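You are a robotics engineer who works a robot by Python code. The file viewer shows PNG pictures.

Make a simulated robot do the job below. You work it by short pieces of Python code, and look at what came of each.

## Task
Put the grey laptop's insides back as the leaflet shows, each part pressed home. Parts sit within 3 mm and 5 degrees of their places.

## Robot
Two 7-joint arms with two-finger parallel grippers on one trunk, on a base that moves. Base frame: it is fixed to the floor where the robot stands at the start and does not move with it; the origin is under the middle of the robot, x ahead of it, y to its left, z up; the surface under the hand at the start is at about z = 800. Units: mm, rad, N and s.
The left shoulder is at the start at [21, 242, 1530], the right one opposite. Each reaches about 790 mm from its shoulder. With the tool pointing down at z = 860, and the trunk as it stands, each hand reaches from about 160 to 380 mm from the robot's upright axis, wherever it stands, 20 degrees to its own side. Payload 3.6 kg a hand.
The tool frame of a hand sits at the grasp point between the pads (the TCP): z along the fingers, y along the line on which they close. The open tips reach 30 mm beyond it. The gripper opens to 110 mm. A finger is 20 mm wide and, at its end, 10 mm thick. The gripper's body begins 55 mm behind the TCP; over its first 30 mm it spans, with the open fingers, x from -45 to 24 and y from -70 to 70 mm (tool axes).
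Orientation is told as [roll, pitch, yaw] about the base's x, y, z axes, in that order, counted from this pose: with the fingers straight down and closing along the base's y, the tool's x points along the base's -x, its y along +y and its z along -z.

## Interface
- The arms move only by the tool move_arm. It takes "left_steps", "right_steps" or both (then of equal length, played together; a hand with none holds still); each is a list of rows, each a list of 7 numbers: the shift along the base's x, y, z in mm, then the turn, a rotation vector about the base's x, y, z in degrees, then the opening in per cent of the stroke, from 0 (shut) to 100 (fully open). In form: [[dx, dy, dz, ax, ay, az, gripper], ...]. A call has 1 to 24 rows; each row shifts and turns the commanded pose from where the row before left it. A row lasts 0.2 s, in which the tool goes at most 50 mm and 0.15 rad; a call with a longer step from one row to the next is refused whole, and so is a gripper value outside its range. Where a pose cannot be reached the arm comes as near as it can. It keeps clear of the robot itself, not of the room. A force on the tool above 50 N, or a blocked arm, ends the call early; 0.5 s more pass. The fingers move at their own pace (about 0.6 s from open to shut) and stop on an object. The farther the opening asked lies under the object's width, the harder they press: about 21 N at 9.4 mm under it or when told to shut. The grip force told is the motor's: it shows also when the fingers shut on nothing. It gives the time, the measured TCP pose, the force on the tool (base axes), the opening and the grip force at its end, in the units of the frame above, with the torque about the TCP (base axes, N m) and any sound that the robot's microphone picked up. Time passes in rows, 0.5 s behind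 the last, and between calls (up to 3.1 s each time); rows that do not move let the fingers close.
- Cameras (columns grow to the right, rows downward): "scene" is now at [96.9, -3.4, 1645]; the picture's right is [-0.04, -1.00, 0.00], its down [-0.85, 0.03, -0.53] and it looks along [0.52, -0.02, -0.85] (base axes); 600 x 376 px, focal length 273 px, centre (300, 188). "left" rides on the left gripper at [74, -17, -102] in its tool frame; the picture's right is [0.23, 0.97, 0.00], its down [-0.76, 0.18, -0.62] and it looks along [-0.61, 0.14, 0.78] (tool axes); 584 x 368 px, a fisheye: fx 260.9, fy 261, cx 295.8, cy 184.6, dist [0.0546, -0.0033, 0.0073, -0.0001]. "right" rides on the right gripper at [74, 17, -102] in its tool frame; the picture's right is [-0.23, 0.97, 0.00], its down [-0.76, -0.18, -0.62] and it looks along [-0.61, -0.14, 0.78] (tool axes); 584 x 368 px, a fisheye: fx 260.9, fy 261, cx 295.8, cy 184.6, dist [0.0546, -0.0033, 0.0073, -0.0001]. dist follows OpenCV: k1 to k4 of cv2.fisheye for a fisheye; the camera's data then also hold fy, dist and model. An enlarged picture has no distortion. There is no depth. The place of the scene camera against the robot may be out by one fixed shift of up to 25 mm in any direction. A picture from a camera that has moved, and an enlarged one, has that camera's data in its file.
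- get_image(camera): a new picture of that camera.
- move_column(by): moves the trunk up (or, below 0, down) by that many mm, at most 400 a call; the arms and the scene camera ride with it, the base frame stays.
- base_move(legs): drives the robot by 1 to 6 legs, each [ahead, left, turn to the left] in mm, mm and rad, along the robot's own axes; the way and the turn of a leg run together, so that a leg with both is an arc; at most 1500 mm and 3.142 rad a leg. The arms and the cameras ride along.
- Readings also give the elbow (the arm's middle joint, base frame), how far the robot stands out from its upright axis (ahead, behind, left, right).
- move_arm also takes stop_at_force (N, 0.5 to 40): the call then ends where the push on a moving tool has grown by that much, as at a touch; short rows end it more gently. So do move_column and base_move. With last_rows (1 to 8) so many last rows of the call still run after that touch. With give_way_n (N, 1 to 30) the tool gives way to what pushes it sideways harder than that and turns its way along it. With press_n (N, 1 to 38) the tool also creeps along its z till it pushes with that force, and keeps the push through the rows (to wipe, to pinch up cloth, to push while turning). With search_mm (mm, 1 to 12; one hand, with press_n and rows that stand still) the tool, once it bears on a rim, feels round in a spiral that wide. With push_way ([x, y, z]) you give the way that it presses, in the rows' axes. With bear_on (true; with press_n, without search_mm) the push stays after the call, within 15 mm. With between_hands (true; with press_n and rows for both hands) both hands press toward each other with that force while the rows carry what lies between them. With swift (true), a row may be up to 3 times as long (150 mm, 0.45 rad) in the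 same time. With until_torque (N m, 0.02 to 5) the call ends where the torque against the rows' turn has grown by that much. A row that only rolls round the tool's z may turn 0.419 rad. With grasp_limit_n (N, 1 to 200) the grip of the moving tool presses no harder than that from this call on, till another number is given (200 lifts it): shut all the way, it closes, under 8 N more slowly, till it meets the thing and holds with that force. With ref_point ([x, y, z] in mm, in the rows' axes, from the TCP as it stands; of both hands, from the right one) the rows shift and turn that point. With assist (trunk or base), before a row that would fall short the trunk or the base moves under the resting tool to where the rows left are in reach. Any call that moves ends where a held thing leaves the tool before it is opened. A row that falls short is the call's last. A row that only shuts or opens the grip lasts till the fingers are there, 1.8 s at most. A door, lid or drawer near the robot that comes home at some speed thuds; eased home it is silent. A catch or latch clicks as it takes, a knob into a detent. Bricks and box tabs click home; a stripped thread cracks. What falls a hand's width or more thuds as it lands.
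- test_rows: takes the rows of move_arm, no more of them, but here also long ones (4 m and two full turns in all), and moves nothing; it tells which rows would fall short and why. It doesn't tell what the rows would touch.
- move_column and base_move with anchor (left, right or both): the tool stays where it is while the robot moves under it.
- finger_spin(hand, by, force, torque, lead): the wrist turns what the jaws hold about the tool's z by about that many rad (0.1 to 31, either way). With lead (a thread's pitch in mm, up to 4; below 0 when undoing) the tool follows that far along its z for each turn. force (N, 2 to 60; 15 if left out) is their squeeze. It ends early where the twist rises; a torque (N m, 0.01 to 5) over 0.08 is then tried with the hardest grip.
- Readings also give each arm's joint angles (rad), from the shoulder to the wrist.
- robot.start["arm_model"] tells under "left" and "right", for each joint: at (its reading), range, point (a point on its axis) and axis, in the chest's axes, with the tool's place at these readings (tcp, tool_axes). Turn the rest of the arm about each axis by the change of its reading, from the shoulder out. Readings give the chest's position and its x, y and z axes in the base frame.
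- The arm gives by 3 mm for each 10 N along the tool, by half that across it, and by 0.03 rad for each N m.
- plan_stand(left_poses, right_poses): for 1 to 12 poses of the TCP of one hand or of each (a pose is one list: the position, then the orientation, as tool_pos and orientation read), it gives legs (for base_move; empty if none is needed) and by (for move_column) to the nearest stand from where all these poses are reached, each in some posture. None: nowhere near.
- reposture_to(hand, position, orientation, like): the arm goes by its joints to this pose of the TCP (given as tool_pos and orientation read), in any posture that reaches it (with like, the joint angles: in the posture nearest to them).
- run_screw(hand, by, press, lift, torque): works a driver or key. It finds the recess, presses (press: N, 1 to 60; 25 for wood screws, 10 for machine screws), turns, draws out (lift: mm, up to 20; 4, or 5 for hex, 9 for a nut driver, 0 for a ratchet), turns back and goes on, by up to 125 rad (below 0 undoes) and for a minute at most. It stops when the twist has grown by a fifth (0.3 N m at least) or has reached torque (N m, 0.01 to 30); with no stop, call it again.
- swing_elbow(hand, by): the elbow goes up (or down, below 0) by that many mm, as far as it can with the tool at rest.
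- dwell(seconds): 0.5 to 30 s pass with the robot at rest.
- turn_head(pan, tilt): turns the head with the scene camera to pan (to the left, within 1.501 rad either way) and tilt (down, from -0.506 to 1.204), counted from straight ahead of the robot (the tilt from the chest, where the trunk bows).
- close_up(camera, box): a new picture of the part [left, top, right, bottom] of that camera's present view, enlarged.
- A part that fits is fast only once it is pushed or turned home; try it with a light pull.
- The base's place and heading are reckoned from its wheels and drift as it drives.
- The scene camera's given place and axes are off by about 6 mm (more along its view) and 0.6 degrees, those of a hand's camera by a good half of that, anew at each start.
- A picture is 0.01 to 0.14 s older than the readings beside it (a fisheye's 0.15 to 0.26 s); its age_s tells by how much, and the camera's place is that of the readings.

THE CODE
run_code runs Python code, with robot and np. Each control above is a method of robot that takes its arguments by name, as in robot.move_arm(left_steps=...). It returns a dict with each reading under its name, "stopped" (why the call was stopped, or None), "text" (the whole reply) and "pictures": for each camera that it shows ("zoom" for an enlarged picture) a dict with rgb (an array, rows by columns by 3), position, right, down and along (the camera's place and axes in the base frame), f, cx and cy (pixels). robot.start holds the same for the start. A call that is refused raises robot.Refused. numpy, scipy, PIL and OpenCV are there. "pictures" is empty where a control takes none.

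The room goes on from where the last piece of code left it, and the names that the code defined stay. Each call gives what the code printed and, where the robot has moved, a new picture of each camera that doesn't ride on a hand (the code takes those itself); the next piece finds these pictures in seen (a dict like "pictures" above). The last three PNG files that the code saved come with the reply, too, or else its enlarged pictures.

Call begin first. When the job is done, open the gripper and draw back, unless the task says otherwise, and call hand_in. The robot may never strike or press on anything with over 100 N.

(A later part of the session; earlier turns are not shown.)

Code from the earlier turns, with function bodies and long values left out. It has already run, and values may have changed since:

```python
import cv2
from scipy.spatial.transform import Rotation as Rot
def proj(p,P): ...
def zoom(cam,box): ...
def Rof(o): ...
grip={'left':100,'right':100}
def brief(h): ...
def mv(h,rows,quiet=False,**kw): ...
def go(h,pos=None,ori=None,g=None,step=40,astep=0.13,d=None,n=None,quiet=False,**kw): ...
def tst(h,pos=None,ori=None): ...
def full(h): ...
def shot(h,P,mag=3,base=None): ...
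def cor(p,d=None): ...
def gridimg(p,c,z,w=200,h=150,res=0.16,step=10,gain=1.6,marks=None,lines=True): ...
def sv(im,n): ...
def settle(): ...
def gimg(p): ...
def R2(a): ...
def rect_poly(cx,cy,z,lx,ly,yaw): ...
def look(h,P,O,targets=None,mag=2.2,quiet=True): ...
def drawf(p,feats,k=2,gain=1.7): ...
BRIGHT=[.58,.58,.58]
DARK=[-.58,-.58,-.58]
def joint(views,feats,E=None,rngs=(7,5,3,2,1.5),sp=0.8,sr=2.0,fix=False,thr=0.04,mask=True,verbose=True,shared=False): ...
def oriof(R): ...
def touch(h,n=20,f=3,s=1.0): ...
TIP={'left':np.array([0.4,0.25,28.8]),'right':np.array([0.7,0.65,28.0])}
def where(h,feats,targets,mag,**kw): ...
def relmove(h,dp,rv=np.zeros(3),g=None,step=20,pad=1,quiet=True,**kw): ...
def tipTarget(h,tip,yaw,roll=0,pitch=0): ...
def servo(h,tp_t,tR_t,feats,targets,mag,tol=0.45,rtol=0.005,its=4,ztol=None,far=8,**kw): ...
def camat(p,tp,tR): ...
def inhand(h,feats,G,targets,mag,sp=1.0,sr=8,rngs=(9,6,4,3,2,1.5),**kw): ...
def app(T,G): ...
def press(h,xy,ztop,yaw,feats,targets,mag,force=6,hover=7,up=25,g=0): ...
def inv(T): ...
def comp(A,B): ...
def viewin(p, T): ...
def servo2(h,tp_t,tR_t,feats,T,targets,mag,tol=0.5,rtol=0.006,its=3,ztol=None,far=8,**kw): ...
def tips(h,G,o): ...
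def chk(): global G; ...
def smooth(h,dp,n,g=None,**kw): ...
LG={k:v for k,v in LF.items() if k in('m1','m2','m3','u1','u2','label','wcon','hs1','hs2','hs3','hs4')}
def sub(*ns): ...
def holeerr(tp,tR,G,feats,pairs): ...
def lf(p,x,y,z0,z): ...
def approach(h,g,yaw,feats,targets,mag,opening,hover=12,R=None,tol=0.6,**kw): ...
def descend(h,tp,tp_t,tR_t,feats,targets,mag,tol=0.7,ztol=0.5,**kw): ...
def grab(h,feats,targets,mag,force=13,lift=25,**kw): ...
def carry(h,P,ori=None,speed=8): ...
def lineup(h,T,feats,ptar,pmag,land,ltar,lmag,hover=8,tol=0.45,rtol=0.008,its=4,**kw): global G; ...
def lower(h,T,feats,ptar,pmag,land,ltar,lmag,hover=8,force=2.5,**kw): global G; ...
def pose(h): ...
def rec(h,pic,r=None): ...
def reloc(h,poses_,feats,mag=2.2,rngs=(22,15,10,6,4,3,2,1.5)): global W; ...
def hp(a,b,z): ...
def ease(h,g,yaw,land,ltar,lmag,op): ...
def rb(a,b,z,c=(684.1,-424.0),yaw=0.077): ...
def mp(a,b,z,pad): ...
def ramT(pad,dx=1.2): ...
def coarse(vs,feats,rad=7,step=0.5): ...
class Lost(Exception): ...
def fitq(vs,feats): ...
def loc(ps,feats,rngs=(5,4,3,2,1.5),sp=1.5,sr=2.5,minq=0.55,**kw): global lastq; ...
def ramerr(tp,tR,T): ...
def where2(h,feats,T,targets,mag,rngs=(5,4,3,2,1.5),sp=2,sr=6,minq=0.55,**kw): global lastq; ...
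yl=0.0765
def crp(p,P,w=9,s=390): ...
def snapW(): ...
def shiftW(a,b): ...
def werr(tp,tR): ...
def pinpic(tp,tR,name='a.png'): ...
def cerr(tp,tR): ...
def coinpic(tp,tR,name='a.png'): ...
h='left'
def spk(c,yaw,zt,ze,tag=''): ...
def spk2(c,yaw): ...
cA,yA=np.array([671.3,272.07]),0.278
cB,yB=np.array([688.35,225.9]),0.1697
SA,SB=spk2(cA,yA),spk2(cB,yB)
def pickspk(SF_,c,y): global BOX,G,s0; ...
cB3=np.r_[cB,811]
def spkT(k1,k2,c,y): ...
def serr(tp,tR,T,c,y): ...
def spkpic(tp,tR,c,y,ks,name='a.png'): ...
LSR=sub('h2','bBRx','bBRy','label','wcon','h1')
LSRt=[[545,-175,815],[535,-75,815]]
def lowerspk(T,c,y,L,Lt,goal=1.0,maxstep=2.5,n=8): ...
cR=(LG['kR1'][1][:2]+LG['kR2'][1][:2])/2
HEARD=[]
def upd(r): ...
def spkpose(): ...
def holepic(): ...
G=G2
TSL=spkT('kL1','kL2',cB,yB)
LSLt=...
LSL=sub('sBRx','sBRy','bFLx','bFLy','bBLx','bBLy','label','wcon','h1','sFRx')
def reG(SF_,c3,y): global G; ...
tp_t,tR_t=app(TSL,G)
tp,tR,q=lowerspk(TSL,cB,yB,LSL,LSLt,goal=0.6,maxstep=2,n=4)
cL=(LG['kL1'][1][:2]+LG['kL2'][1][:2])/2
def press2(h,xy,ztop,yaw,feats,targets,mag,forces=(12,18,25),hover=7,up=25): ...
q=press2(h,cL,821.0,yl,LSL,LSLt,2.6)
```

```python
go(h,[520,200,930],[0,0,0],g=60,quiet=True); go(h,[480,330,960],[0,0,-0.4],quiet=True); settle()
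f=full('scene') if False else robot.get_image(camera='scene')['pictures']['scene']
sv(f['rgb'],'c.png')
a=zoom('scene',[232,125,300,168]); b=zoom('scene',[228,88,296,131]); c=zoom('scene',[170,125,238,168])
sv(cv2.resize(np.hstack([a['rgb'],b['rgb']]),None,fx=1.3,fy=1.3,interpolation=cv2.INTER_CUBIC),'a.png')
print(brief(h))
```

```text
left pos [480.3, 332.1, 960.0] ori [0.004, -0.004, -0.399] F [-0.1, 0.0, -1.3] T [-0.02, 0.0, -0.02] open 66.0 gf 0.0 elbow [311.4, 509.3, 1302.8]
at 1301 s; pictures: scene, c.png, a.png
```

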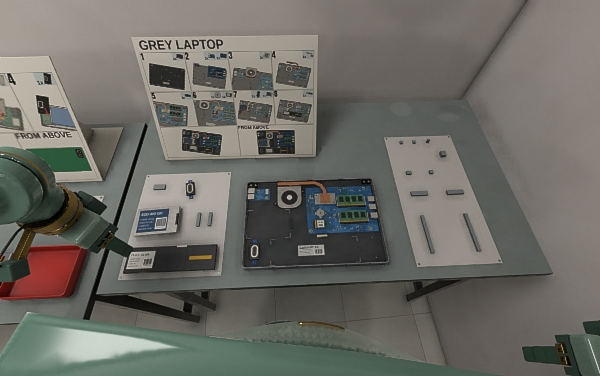

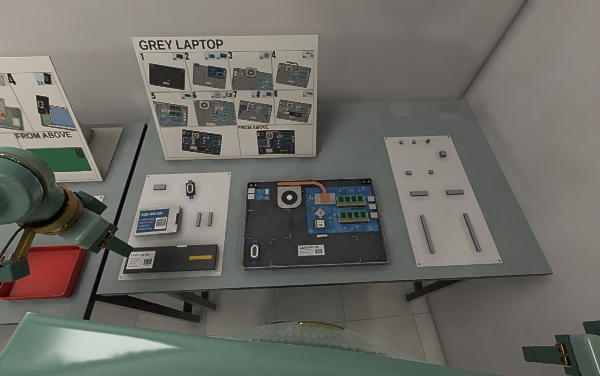

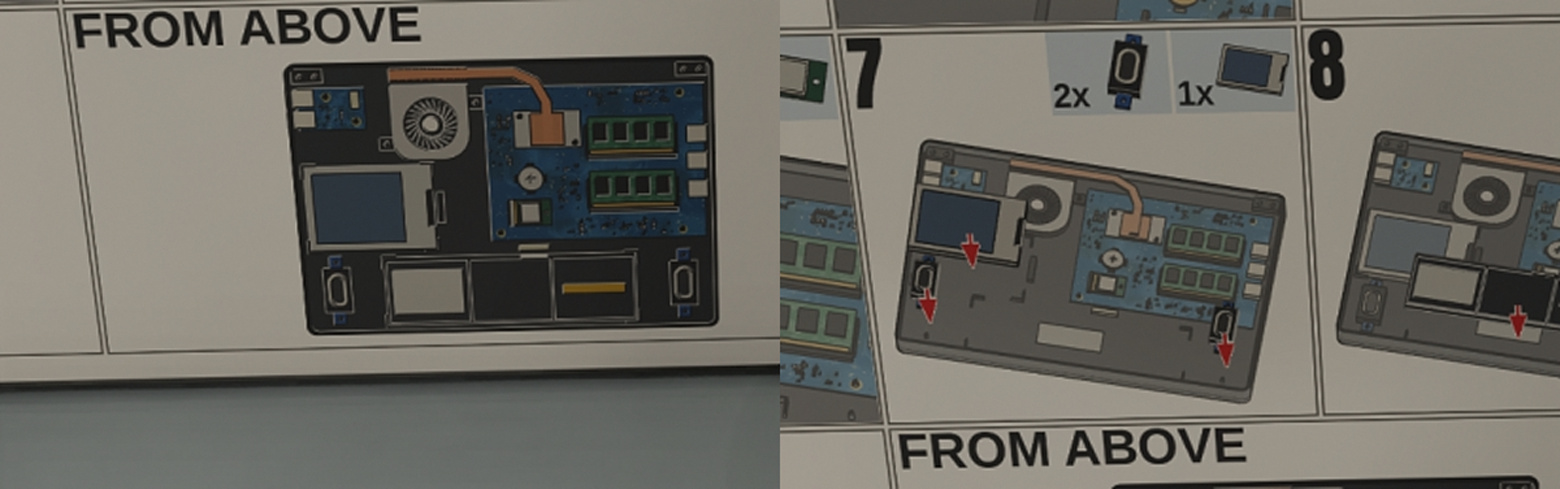

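```python
go(h,[600,280,920],[0,0,0.1],g=30/1.1,quiet=True); print(brief(h))
q=pickspk(SA,cA,yA)
sv(drawf(q[0],SA,2),'a.png')
```

```text
left pos [597.7, 280.1, 917.1] ori [-0.002, 0.006, 0.1] F [0.0, -0.4, -0.4] T [0.02, -0.01, -0.02] open 30.3 gf 0.2 elbow [381.0, 460.6, 1180.3]
every row is in reach
   fit: ro:12/12 ri:12/12 re:6/6 rj:6/6 hF:9/10 hB:12/12 E [ 0.55  0.58 -0.24 -0.06 -0.12 -0.06] sd [0.15 0.12 0.34 2.44 2.36 1.7 ]
   coarse [-1.  -0.5] inliers 57 60
   err [ 1.33 -2.63  0.69] [-2.5  2.6  1.4]
   err [-0.22 -0.34  0.5 ] [-2.4  5.5  2.2]
   fit: ro:12/12 ri:12/12 re:6/6 rj:6/6 hF:9/9 hB:12/12 E [ 0.02  0.06  1.37 -0.16  0.26 -0.5 ] sd [0.15 0.11 0.31 2.45 2.34 1.76]
   coarse [0. 1.] inliers 57 60
   err [-0.61 -0.26 -1.71] [-2.1  3.8  2. ]
   err [ 0.23 -0.24 -0.51] [-2.1  2.5  0. ]
[671.14 272.37 809.51] [ 0.   -0.    0.28] left pos [670.1, 272.9, 836.8] ori [0.003, -0.006, 0.276] F [1.0, 1.0, 0.4] T [0.02, 0.04, 0.03] open 30.3 gf 0.0 elbow [427.0, 390.4, 1124.4]
at 1310 s; pictures: scene, a.png
```

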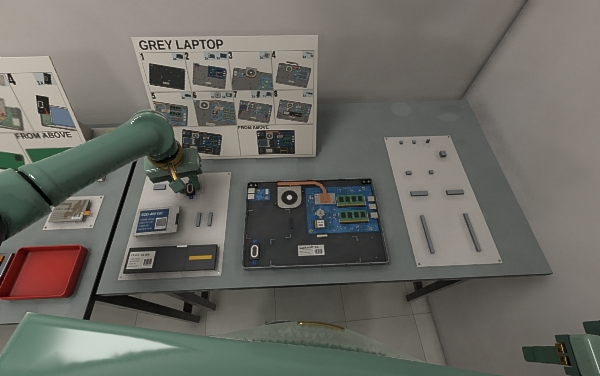

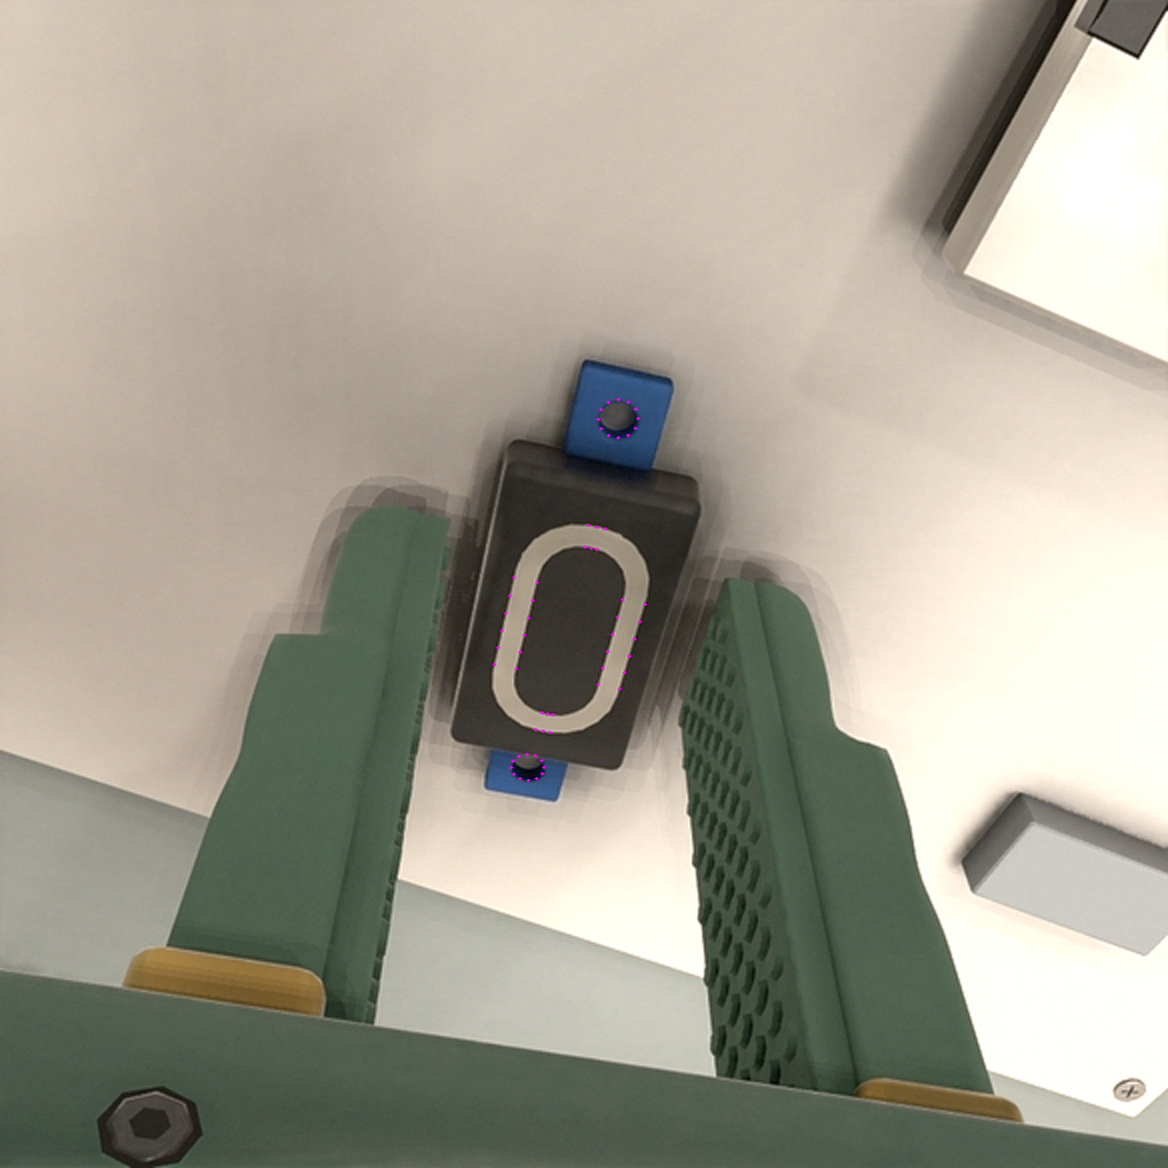

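```python
relmove(h,[0,0,-0.8])
cA3=np.r_[cA,811]
G,q=grab(h,SA,[cA3],2.8,force=8,lift=30)
if G is not None:
    reG(SA,cA3,yA)
    TAR=spkT('kR1','kR2',cA,yA); tp_t,tR_t=app(TAR,G); print(tp_t,oriof(tR_t),tips(h,G,22))
    t=tst(h,np.r_[tp_t[:2],868],oriof(tR_t)); print(t)
    if 'every' in t:
        ok=carry(h,np.r_[tp_t[:2],868],oriof(tR_t),speed=9)
        L0=sub('kR2','bBRx','bBRy','label','wcon','h1')
        tp,tR,q=where(h,L0,LSRt,2.6); print(tp-tp_t)
        relmove(h,tp_t+[0,0,10]-tp,Rot.from_matrix(tR_t@tR.T).as_rotvec(),step=2,stop_at_force=2.5)
        tp,tR,q=servo(h,tp_t+[0,0,9],tR_t,LSR,LSRt,2.6,tol=0.4,rtol=0.007,its=4,ztol=1.2)
        tp,tR,q=lowerspk(TAR,cA,yA,LSR,LSRt,goal=4.0,maxstep=2)
        spkpic(tp,tR,cA,yA,('kR1','kR2'))
```

```text
left pos [671.0, 273.1, 837.3] ori [0.003, -0.004, 0.276] F [-0.1, 0.2, -0.8] T [0.04, -0.03, 0.03] open 21.3 gf 6.7 elbow [424.4, 393.9, 1122.6]
   fit: ro:12/12 ri:12/12 re:6/6 rj:6/6 hF:9/11 hB:12/12 E [ 0.92  0.6  -0.62 -1.72  2.49 -4.89] sd [0.16 0.18 0.4  6.57 5.04 2.31]
   coarse [-2.5  0.5] inliers 57 60
after 4 mm [0.04 0.04 0.02] [-1.46  1.22 -1.11]
   fit: ro:12/12 ri:12/12 re:6/6 rj:6/6 hF:7/7 hB:12/12 E [ 0.2   0.11 -0.41  0.66 -2.53 -0.3 ] sd [0.14 0.17 0.36 6.58 4.93 2.41]
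after lift [ 0.23  0.16 -0.39] [-1.51 -1.4  -1.41]
left pos [670.2, 272.6, 865.9] ori [0.003, -0.004, 0.276] F [0.5, -0.2, 0.1] T [0.0, 0.04, -0.02] open 21.3 gf 7.0 elbow [424.5, 403.9, 1130.5]
   fit: ro:12/12 ri:12/12 re:6/6 rj:6/6 hF:7/7 hB:11/12 E [-0.02  0.03 -0.14  0.17 -3.71 -5.43] sd [0.14 0.12 0.39 2.9  5.64 2.41]
[ 0.32  0.18 25.72] [ -3.84  -3.61 272.57]
[ 528.18 -191.89  844.67] [-0.   -0.    0.07] [808.   807.93 807.92 807.84]
every row is in reach
left pos [527.3, -192.2, 866.5] ori [-0.006, -0.002, 0.073] F [0.5, 0.6, 0.1] T [-0.02, 0.02, 0.0] open 21.3 gf 6.6 elbow [450.9, 85.9, 1084.7]
   fit: wcon:30/30 kR2:12/12 bBRx:5/20 bBRy:10/20 label:32/32 h1:11/12 E [-0.02 -0.19  0.16  1.3  -0.25 -0.75] sd [0.13 0.08 0.32 1.65 1.84 0.72]
   coarse [ 0. -1.] inliers 111 126
[ 0.77 -0.76 20.99]
   fit: wcon:27/27 bBRx:10/20 bBRy:10/20 h2:12/12 label:32/32 h1:11/12 E [ 0.53  0.39 -0.9   1.2   0.1   0.63] sd [0.11 0.09 0.21 1.1  1.71 0.74]
   coarse [ 1.5 -0.5] inliers 101 122
   err [-0.98  1.01 -2.11] [-1.1 -0.2 -4.3]
   err [-0.18  0.1   0.45] [-2.1  0.7  4.2]
[ 0.19 -0.24  8.62  0.17 -0.04  8.58]
[0.25 0.39 6.24 0.24 0.57 6.24] 822.115
[0.27 0.41 6.26 0.25 0.6  6.26] 822.13
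[-0.23 -0.13  5.8  -0.25  0.08  5.8 ] 821.6725
[-0.03 -0.62  4.64 -0.05 -0.41  4.64] 820.51
[-0.11 -0.16  4.46 -0.13  0.03  4.51] 820.3575
left pos [526.9, -191.3, 848.8] ori [-0.006, -0.003, 0.066] F [-0.9, -1.0, 0.3] T [-0.06, 0.01, -0.02] open 21.3 gf 6.7 elbow [443.0, 83.2, 1084.5]
at 1343 s; pictures: scene, a.png
```

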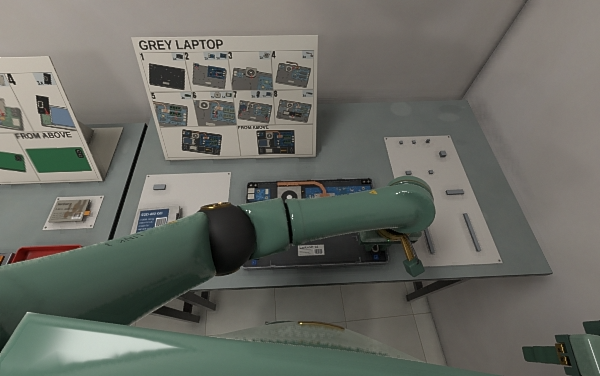

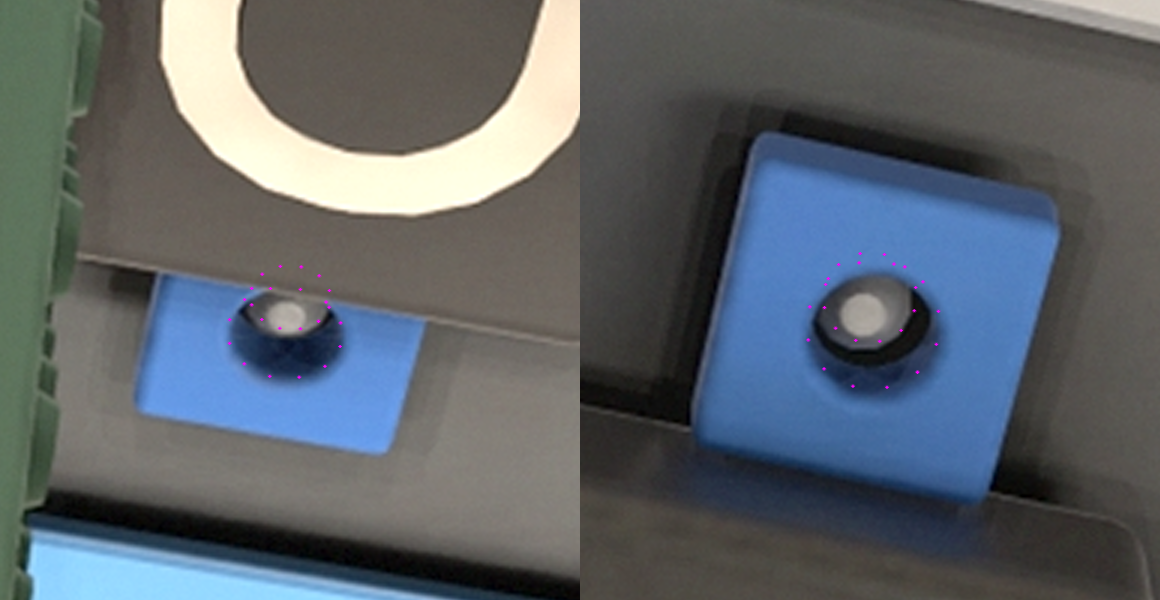

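```python
tp,tR,q=lowerspk(TAR,cA,yA,LSR,LSRt,goal=0.6,maxstep=2,n=5)
mv(h,[[0,0,0,0,0,0,25/1.1]]*6)
r=relmove(h,[0,0,16],step=1.5); print(brief(h))
mv(h,[[0,0,0,0,0,0,0]]*6,grasp_limit_n=16,quiet=True)
q=press2(h,cR,821.0,yl,LSR,LSRt,2.6,forces=(6,12))
sv(np.hstack([drawf(v,LSR,1) for v in q]),'a.png'); print(HEARD)
```

```text
[-0.11 -0.16  4.45 -0.13  0.03  4.49]
[-0.05 -0.47  2.52 -0.06 -0.26  2.56] 818.415
[-0.08 -0.26  0.83 -0.1  -0.04  0.81] 816.69
left pos [527.6, -190.5, 846.0] ori [-0.004, -0.003, 0.064] F [-1.0, 0.6, 1.2] T [0.03, 0.0, 0.02] open 21.3 gf 6.9 elbow [443.4, 85.7, 1081.1]
left pos [528.0, -190.3, 845.6] ori [-0.002, -0.003, 0.064] F [-0.4, 0.2, 0.4] T [0.01, 0.01, -0.01] open 24.3 gf 0.1 elbow [443.4, 85.7, 1081.1]
left pos [525.5, -189.8, 860.5] ori [-0.002, -0.003, 0.066] F [0.2, 0.2, -0.3] T [0.02, -0.02, 0.01] open 24.3 gf 0.1 elbow [448.9, 85.3, 1082.9]
   fit: wcon:28/28 bBRx:10/20 bBRy:10/20 label:32/32 h1:11/12 E [ 0.05 -0.43  0.76  0.97 -0.19  0.08] sd [0.13 0.12 0.39 1.79 1.92 0.81]
   coarse [1.5 1. ] inliers 91 112
   err [0.24 0.01 0.77] [6.3 2.1 2.5]
  >> stopped in row 15 (left hand): the force on the tool changed by as much as was asked; the commanded pose now lies on the row's line, as far along as the tool got
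left pos [526.2, -190.1, 850.2] ori [-0.009, -0.003, 0.075] F [0.2, -1.2, 1.6] T [-0.05, -0.05, 0.04] open 0.0 gf 16.1 elbow [443.7, 89.0, 1083.3]
left pos [526.4, -190.6, 850.1] ori [-0.007, -0.002, 0.074] F [-0.6, 2.3, 5.9] T [0.07, 0.09, 0.05] open 0.0 gf 16.5 elbow [445.2, 85.0, 1080.8]
6 tip [ 527.42 -191.99  820.27]
left pos [526.4, -190.6, 850.1] ori [-0.009, -0.002, 0.074] F [0.4, 1.0, 10.0] T [0.1, 0.06, 0.0] open 0.0 gf 16.3 elbow [445.2, 85.0, 1080.8]
12 tip [ 527.42 -192.04  820.24]
[]
at 1366 s; pictures: scene, a.png
```

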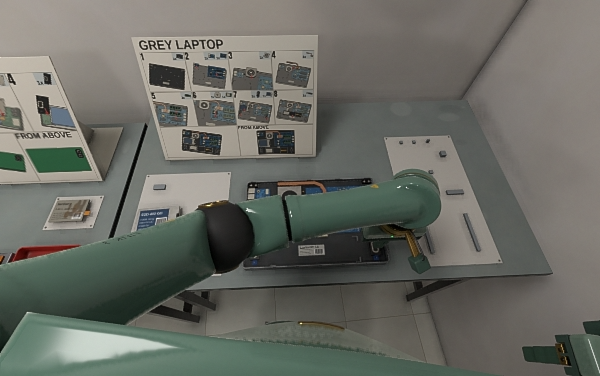

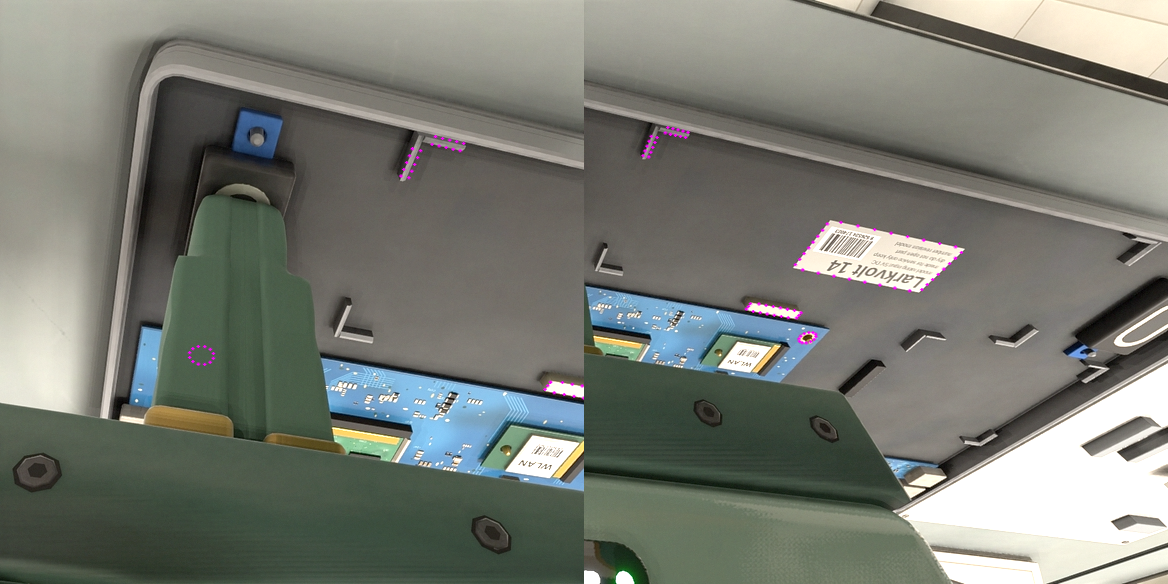

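```python
go(h,[540,-100,900],g=95,quiet=True)
LSS=sub('sBRx','sBRy','sBLx','sBLy','sFLx','sFLy','sFRx','sFRy','bFLx','bFLy','label','wcon','h1','Fhub','Fdisc','Uh1','Uh2')
QS_=[]
for Pp,Oo in [([580,45,895],[0,0,-1.495]),([590,55,895],[0,0,0.076])]:
    v=look(h,Pp,Oo,[[580,50,815]],mag=2.0)
    if v: QS_.append(loc(v,LSS)[0])
sv(np.hstack([gridimg(p,[580,55],816,140,130,0.22,10,lines=False) for p in QS_]),'a.png')
VD=[]
go(h,[590,200,905],quiet=True)
for Pp,Oo in [([585,325,895],[0,0,0.0]),([570,290,895],[0,0,0.6]),([590,330,895],[0,0,-0.8]),([580,320,895],[0,0,-1.5]),([610,300,895],[0,0,-2.0])]:
    v=look(h,Pp,Oo,[[578,327,817]],mag=2.0)
    if v: VD.append(cor(v[0]))
sv(np.hstack([gridimg(p,[578,327],817.7,130,110,0.2,10,lines=False) for p in (VD[0],VD[3])]),'b.png'); print(len(VD))
```

```text
fit: label:22/22 wcon:18/18 sFLx:5/10 sFLy:10/10 sFRx:9/10 sFRy:10/10 sBLx:5/10 sBLy:10/10 sBRx:8/10 sBRy:10/10 bFLx:5/10 bFLy:10/10 h1:12/12 Uh1:12/12 Uh2:12/12 Fdisc:7/8 Fhub:12/12 E [-0.22  0.58  0.44 -0.74 -1.21 -2.58] sd [0.16 0.12 0.13 1.4  1.72 0.55]
   coarse [1.5 1.5] inliers 191 196
   fit: label:20/20 wcon:7/7 sFLx:10/10 sFLy:10/10 sFRx:10/10 sFRy:10/10 sBLx:10/10 sBLy:10/10 sBRx:10/10 sBRy:10/10 bFLx:10/10 bFLy:10/10 h1:12/12 Uh1:12/12 Uh2:12/12 Fdisc:10/10 Fhub:12/12 E [ 0.14  0.15 -0.34 -1.4  -1.25 -4.16] sd [0.13 0.15 0.11 1.63 1.54 0.51]
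   coarse [0. 1.] inliers 184 184
5
at 1388 s; pictures: scene, a.png, b.png
```

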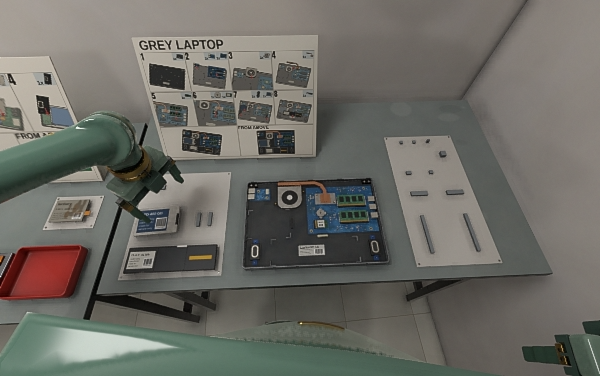

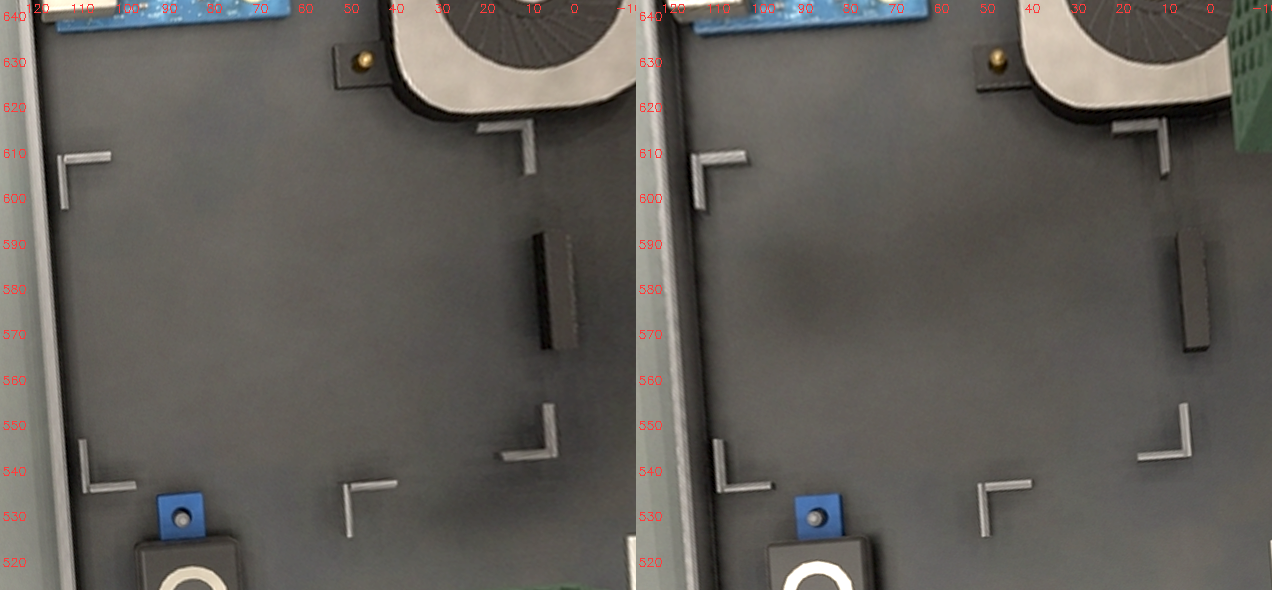

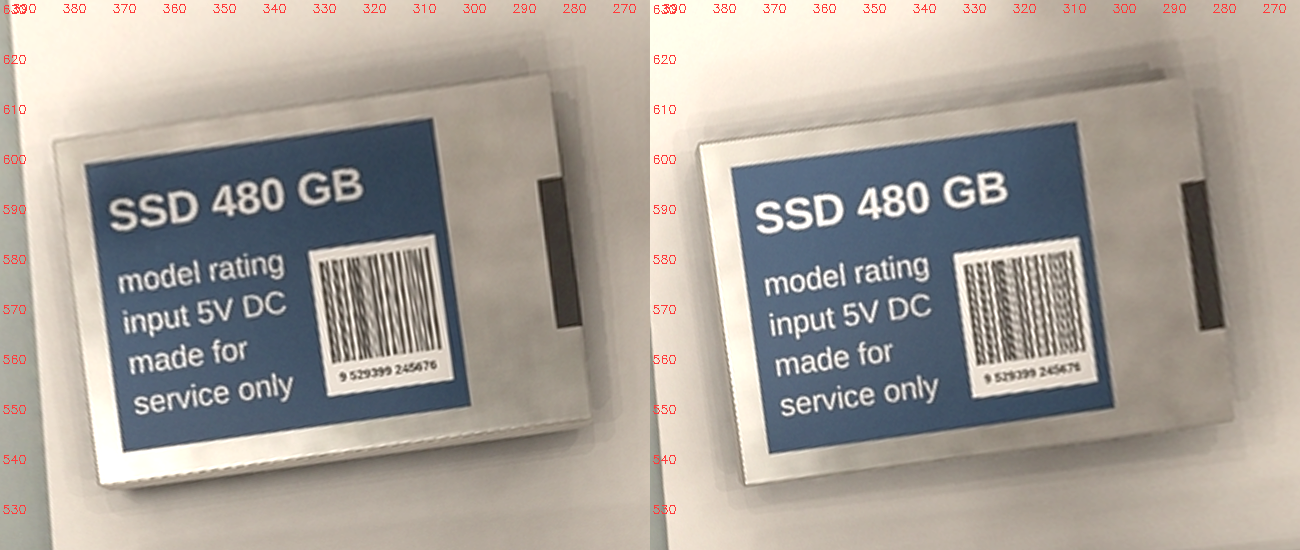

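```python
pr_=[4,4,4,1,1,0.03]
DF={'lab':['r',np.array([576,336.4,817.7,58,70.2,0.135]),pr_,{'n':(10,12),'m':0.9},[-0.75,-0.6,-0.25]],
    'con':['r',np.array([582.4,280,817.7,30,4.8,0.135]),pr_,{'n':(6,2),'sides':'FBL','m':0.7},DARK],
    'bar':['r',np.array([569.8,317.6,817.7,29.5,25.4,0.135]),pr_,{'n':(5,5),'m':0.8},BRIGHT]}
D2,E_,vd=joint(VD,DF,rngs=(9,6,4,3,2,1.5,1.5,1.5,1.5),sp=1.0,sr=1.5); print(E_.round(2))
yD=D2['lab'][1][5]; zD=D2['lab'][1][2]
c0=D2['lab'][1][:2]+R2(yD)@[0,-9]
ims=[]
for sx,sy in ((1,1),(1,-1),(-1,-1),(-1,1)):
    P=c0+R2(yD)@[35*sx,50*sy]
    ims.append(np.vstack([gridimg(p,P,zD,14,14,0.05,2,marks=[P],lines=False) for p in (vd[0],vd[3],vd[4])]))
sv(np.hstack(ims),'a.png'); print(c0)
```

```text
lab [575.689, 337.139, 816.896, 57.981, 70.024, 0.133] 5 inl 1.00 med 0.04
con [582.184, 280.949, 816.885, 29.947, 4.83, 0.132] 5 inl 1.00 med 0.05
bar [569.676, 316.497, 816.986, 29.357, 25.458, 0.132] 5 inl 1.00 med 0.04
[[-0.26  0.61 -0.95  0.12 -0.1  -0.04]
 [-0.48 -0.1   0.25  0.15  0.03 -0.18]
 [ 0.54 -0.1   0.13 -0.13 -0.11  0.08]
 [ 0.09 -0.15 -0.03 -0.08 -0.03 -0.06]
 [ 0.16 -0.29  0.74 -0.03  0.01  0.26]]
[576.88 328.22]
at 1388 s; pictures: a.png
```

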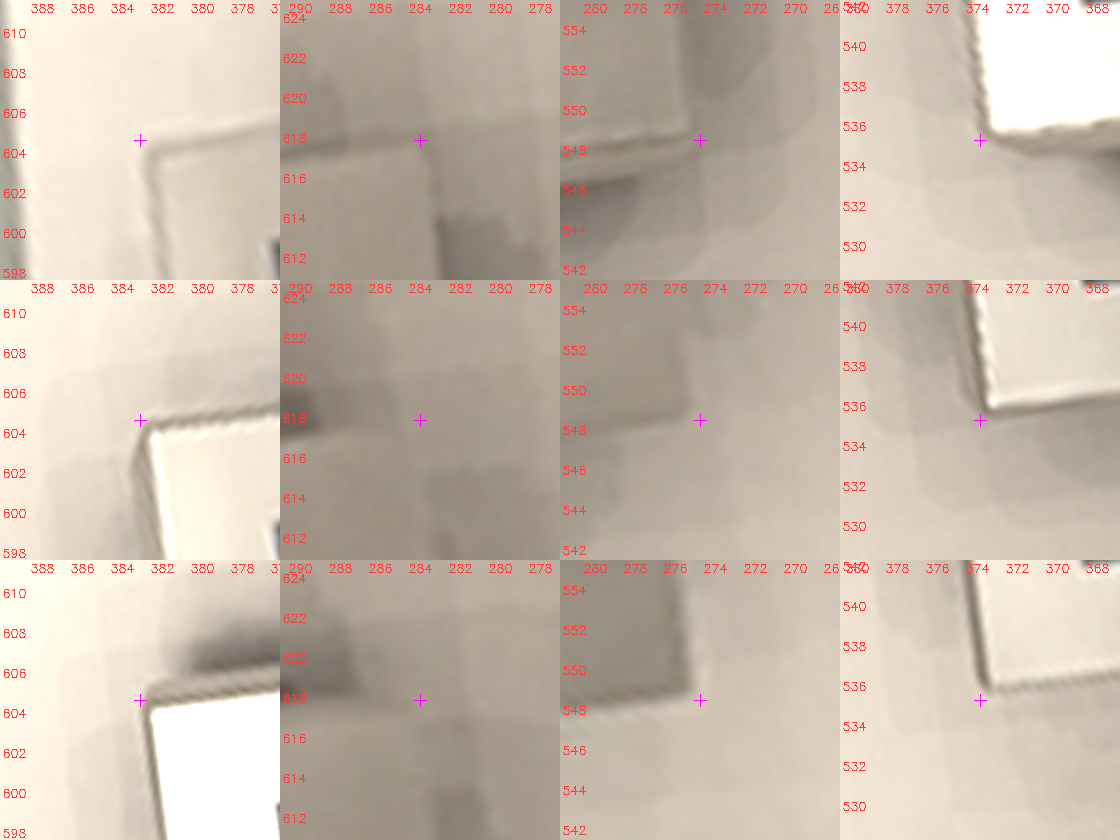

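```python
DF=D2; Dc=np.r_[c0,zD]; Dt=[np.r_[c0+R2(yD)@[0,5],zD]]
gD=np.r_[c0+R2(yD)@[0,9],zD-4.8]
(tp,tR,q),tp_t,tR_t=approach(h,gD,yD-np.pi/2,DF,Dt,2.0,78,hover=14)
tp,tR,q=descend(h,tp,tp_t,tR_t,DF,Dt,2.0,tol=0.7,ztol=0.7)
print(tp+tR@TIP[h],gD,oriof(tR),brief(h))
sv(drawf(q[0],DF,2),'a.png')
```

```text
every row is in reach
   fit: lab:44/44 con:10/10 bar:20/20 E [ 0.42 -0.83 -1.82  0.22  0.11 -0.03] sd [0.11 0.1  0.19 2.02 2.34 1.4 ]
   coarse [0. 2.] inliers 74 74
   err [ 0.54 -1.23  0.67] [ 6.4  2.9 -3.8]
   err [-0.14 -0.15  0.03] [-0.7  1.5  1.3]
   fit: lab:44/44 con:10/10 bar:20/20 E [ 0.32  0.58  0.21 -0.5  -0.31 -0.59] sd [0.08 0.09 0.16 1.9  2.3  1.33]
   coarse [ 0.5 -1. ] inliers 74 74
   err [-0.17 -0.6   0.89] [0.5 0.9 1.4]
   err [0.69 0.22 0.23] [0.  2.6 1.1]
   err [-0.29 -0.37  0.06] [-0.3  1.8  1.4]
[576.03 337.52 812.03] [575.69 337.14 812.1 ] [ 0.    0.   -1.44] left pos [575.7, 338.6, 840.2] ori [0.0, 0.0, -1.438] F [-0.3, 0.2, 0.0] T [0.0, 0.01, -0.01] open 78.2 gf 0.1 elbow [355.6, 467.9, 1169.0]
at 1397 s; pictures: scene, a.png
```

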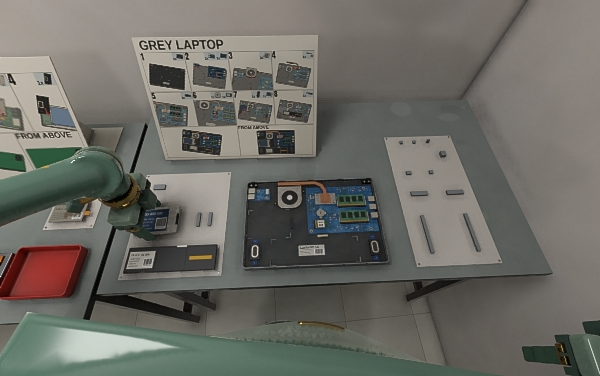

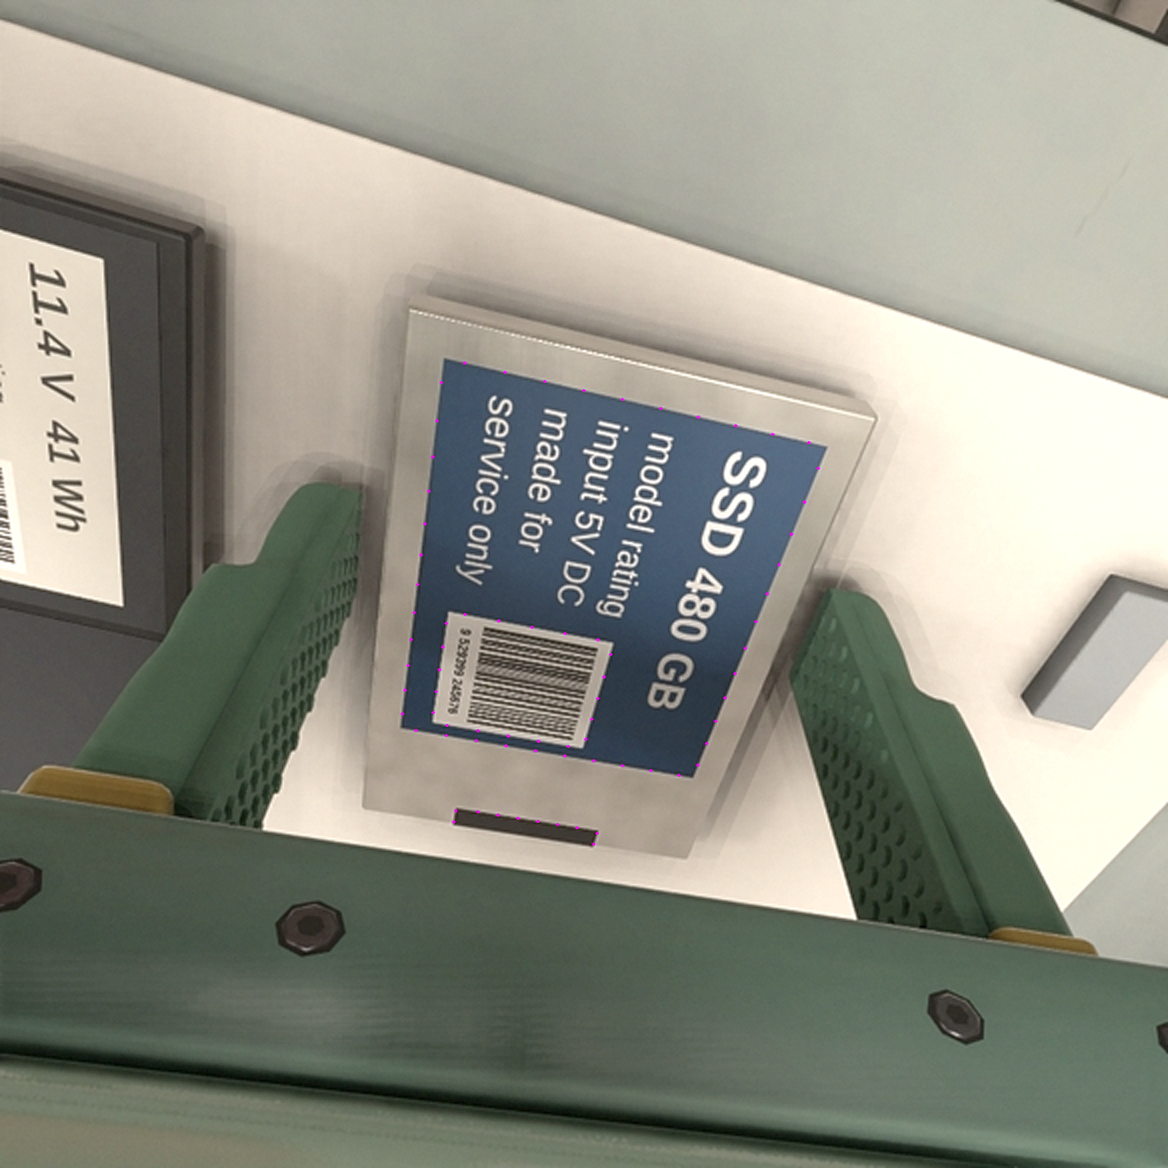

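```python
relmove(h,[0,0,-0.8])
G,q=grab(h,DF,Dt,2.0,force=14,lift=24)
if G is not None: print(tips(h,G,70),oriof(G[1]))
sv(drawf(q[0],DF,2),'a.png')
```

```text
left pos [575.3, 338.7, 839.7] ori [-0.002, 0.0, -1.438] F [-1.2, 0.5, 1.0] T [0.01, 0.07, 0.01] open 69.4 gf 11.7 elbow [355.6, 467.9, 1169.0]
   fit: lab:44/44 con:10/10 bar:20/20 E [ 0.38 -0.15 -0.85 -2.64  3.62  0.68] sd [0.14 0.1  0.2  2.77 4.86 1.66]
   coarse [-0.5  0.5] inliers 74 74
after 4 mm [ 0.08  0.   -0.02] [-1.65  0.03  0.04]
   fit: lab:44/44 con:10/10 bar:20/20 E [ 0.02  0.   -0.   -0.11  0.54 -0.09] sd [0.14 0.09 0.19 2.73 4.8  1.65]
after lift [ 0.1   0.   -0.02] [-2.21 -0.01 -0.05]
left pos [574.9, 338.8, 864.6] ori [0.0, 0.0, -1.438] F [0.5, -0.3, -0.6] T [0.0, 0.0, 0.04] open 69.4 gf 12.3 elbow [352.1, 475.2, 1183.9]
[811.48 811.46 811.06 811.03] [-0.01 -0.   -1.44]
at 1405 s; pictures: scene, a.png
```

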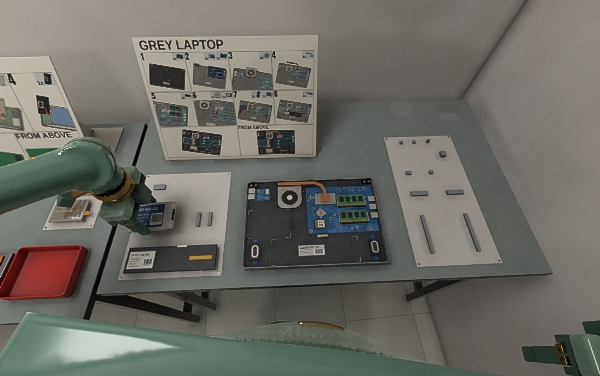

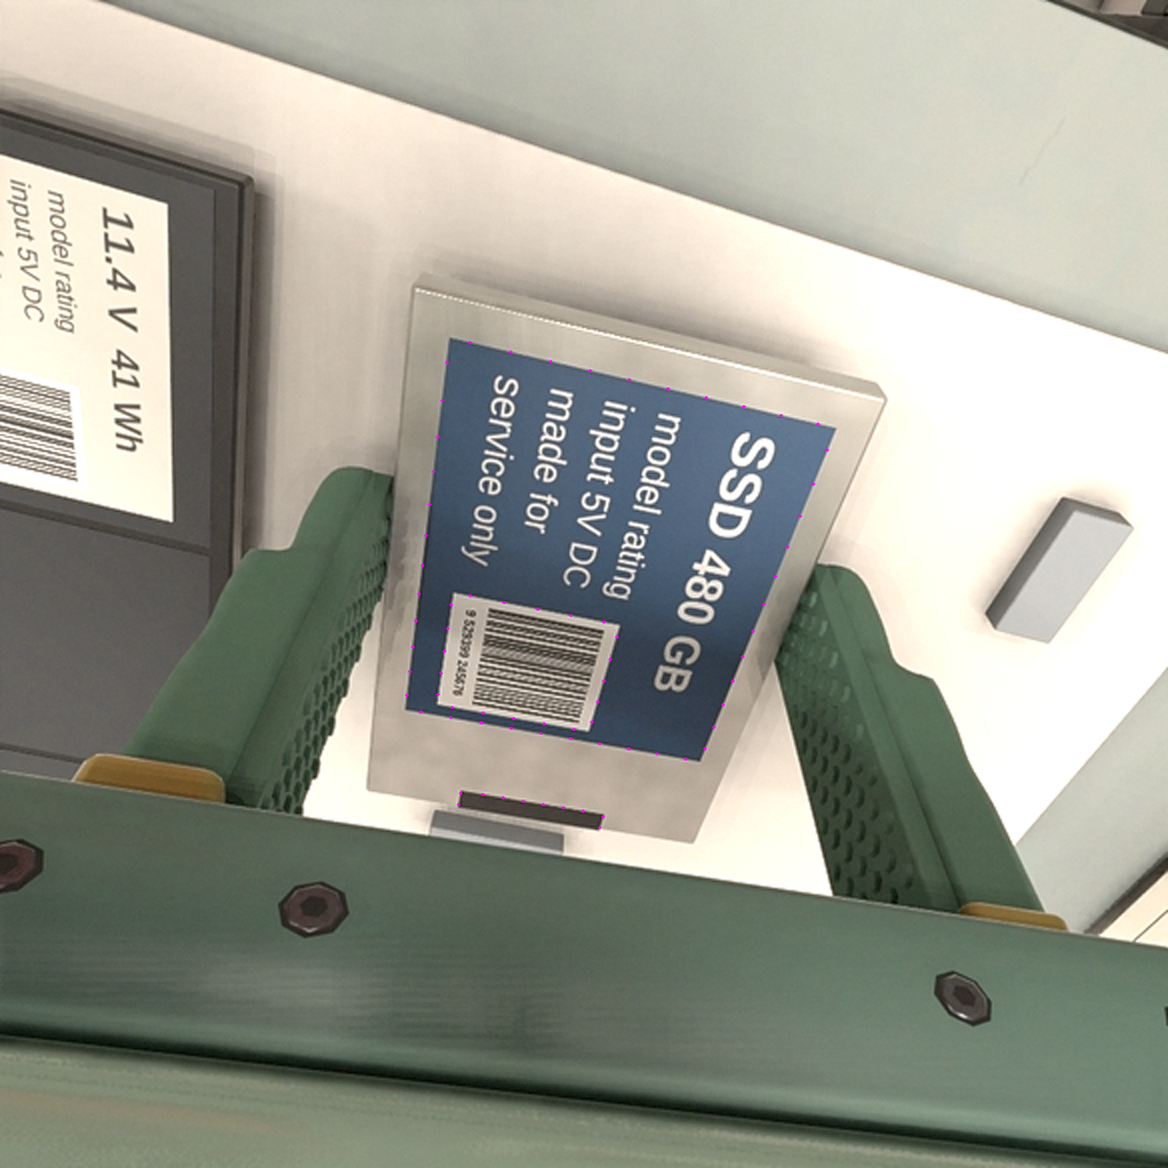

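```python
cS=np.array([577.56,57.8]); R_=Rot.from_euler('z',0.0762-yD).as_matrix(); TD=(R_,np.r_[cS,819.75]-R_@Dc)
tp_t,tR_t=app(TD,G); print(tp_t,oriof(tR_t))
t=tst(h,np.r_[tp_t[:2],866],oriof(tR_t)); print(t)
if 'every' in t:
    ok=carry(h,np.r_[tp_t[:2],866],oriof(tR_t),speed=8)
    LD=sub('sBLx','sBLy','sFLx','sFLy','bBLx','bBLy','bFLx','Fhub','Fdisc','Uh1','Uh2','Ucon','hs1','hs2','label'); LDt=[[655,80,815],[515,70,815]]
    tp,tR,q=where(h,LD,LDt,2.4); print(tp-tp_t)
    sv(np.hstack([drawf(v,LD,1) for v in q]),'a.png')
```

```text
[576.9   66.79 842.91] [-0.01 -0.   -1.5 ]
every row is in reach
left pos [576.4, 67.1, 865.1] ori [-0.001, 0.002, -1.5] F [0.5, -0.3, -0.6] T [0.06, 0.0, 0.01] open 69.4 gf 12.5 elbow [441.3, 322.8, 1079.2]
   fit: hs1:12/12 hs2:12/12 sFLx:8/10 sFLy:6/6 Uh1:12/12 Uh2:11/11 Ucon:14/14 Fdisc:3/5 Fhub:2/3 sBLx:8/10 sBLy:6/6 bBLx:5/10 bBLy:5/10 E [-0.26  0.11  0.14 -1.09  0.87 -0.14] sd [0.11 0.11 0.09 1.96 1.22 0.67]
   coarse [0. 0.] inliers 107 129
[-0.1  -0.11 22.13]
at 1414 s; pictures: scene, a.png
```

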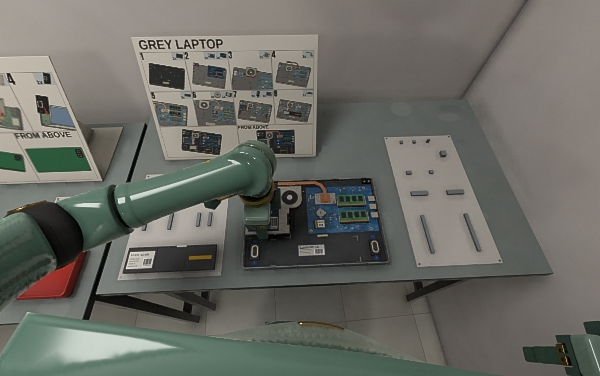

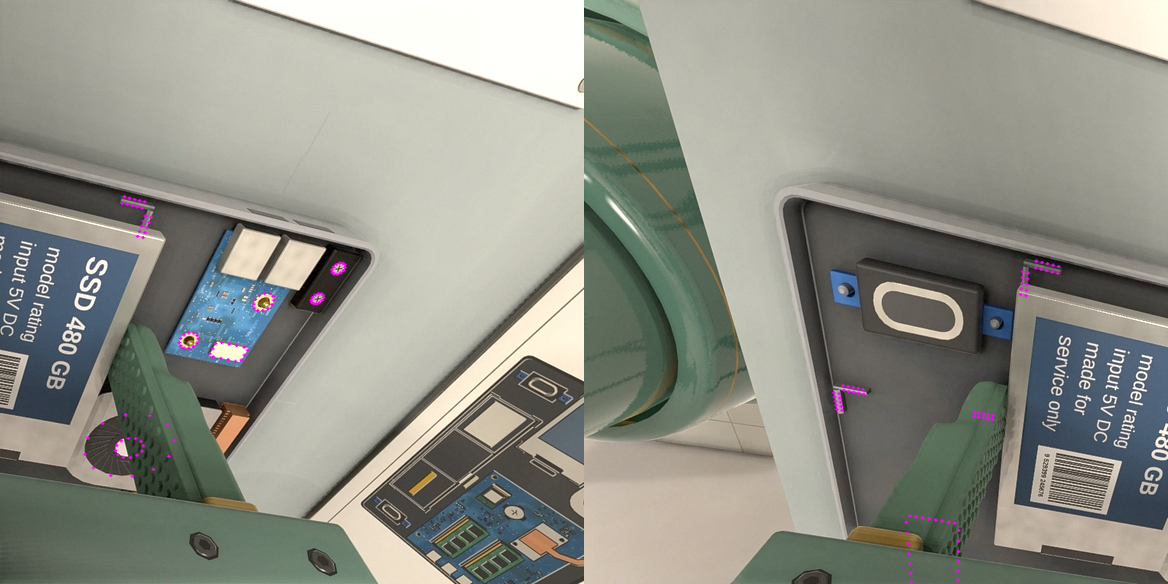

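```python
LD=sub('sBLx','sFLx','bBLx','bBLy','Uh1','Uh2','Ucon','hs1','hs2','kL1','kL2')
def boxerr(tp,tR,T,c,lx,ly,y):
    Tn=comp((tR,tp),inv((G[1],G[0]))); P=rect_poly(*c,lx,ly,y)[:4]
    return (P@Tn[0].T+Tn[1]-(P@T[0].T+T[1])).round(2)
def lowerbox(T,c,lx,ly,y,L,Lt,goal,maxstep=2,n=8,mag=2.4,free=4.8,latmax=0.5,F=2.5):
    tp,tR,q=where(h,L,Lt,mag,verbose=False); e=boxerr(tp,tR,T,c,lx,ly,y)
    for k in range(n):
        m=e.mean(0); lat=np.abs(e[:,:2]).max(); tp_t,tR_t=app(T,G); rv=Rot.from_matrix(tR_t@tR.T).as_rotvec()
        dz=max(goal-m[2],-maxstep)
        if lat>latmax and m[2]>free: dz=max(dz,free+0.6-m[2]) if m[2]>free+0.6 else 0
        r=relmove(h,np.r_[-m[:2]*0.6,dz],rv*(np.abs(rv)>0.0035)*0.7,step=0.6,stop_at_force=F)
        tp,tR,q=where(h,L,Lt,mag,verbose=False); e=boxerr(tp,tR,T,c,lx,ly,y); print(e.mean(0).round(2),'lat',np.abs(e[:,:2]).max(),(Rot.from_matrix(tR@tR_t.T).as_rotvec()*1000).round(1))
        if r['stopped'] or (e[:,2].mean()<goal+0.5 and (np.abs(e[:,:2]).max()<latmax or goal<free)): break
    print(brief(h)); return tp,tR,q
def cornerpic(tp,tR,T,c,lx,ly,y,th,which,name='a.png'):
    f=camat(full(h),tp,tR); Tn=comp((tR,tp),inv((G[1],G[0]))); ims=[]
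    Fs={'top':['r',np.r_[Tn[0]@c+Tn[1],lx,ly,y+np.arctan2(Tn[0][1,0],Tn[0][0,0])],None,{'n':(60,90),'m':1}]}
    Fs['bot']=['r',Fs['top'][1]-[0,0,th,0,0,0],None,{'n':(60,90),'m':1}]
    for sx,sy in which:
        Pk=T[0]@np.r_[c[:2]+R2(y)@[sx*lx/2,sy*ly/2],c[2]-3]+T[1]; z=camat(shot(h,Pk,6,f),tp,tR)
        im=drawf(z,Fs,2,1.5); u,v=((proj(z,Pk)[0]+0.5)*2).astype(int); im=np.pad(im,((400,400),(400,400),(0,0))); u=min(max(u,0),1168); v=min(max(v,0),1168); ims.append(im[v+400-250:v+400+250,u+400-290:u+400+290])
    sv(np.hstack(ims),name)
tp,tR,q=lineup(h,TD,DF,Dt,2.0,LD,LDt,2.4,hover=8,tol=0.45,rtol=0.005,its=3)
tp,tR,q=lowerbox(TD,Dc,70,100,yD,LD,LDt,goal=5.4)
cornerpic(tp,tR,TD,Dc,70,100,yD,7,[(-1,1),(1,1)])
```

```text
hold change [ 0.01 -0.01  0.  ] [-0.32 -0.15 -0.21]
   fit: hs1:12/12 hs2:12/12 sFLx:5/10 Uh1:12/12 Uh2:9/9 Ucon:14/14 kL1:12/12 kL2:12/12 sBLx:5/10 bBLx:5/10 bBLy:5/10 E [ 0.1   0.18 -0.12 -0.97  1.4  -0.37] sd [0.12 0.08 0.08 1.95 1.42 0.71]
   coarse [-0.5  0.5] inliers 103 123
   err [ 0.67 -0.   -1.19] [-5.6  3.9  5.9]
   err [-0.12  0.8  -0.13] [ 3.7 -4.9 -2.5]
   err [ 0.11 -0.22  0.5 ] [ 3.9  5.1 -3.5]
   err [-0.2  -0.82 -0.01] [-6.5  3.3  5.8]
[ 0.6  -0.02  6.16] lat 0.73 [6.1 6.3 2.6]
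[ 1.31 -1.35  4.41] lat 1.62 [ 0.3 -4.9  5.9]
[-1.42  0.18  5.92] lat 1.56 [-1.8  3.7 -2.7]
[-0.23  0.15  5.38] lat 0.35 [-2.2  2.6 -2.3]
left pos [576.3, 67.2, 847.4] ori [-0.01, -0.003, -1.494] F [0.3, 0.8, -1.7] T [0.03, 0.01, 0.02] open 69.4 gf 12.6 elbow [434.0, 317.6, 1072.0]
at 1429 s; pictures: scene, a.png
```

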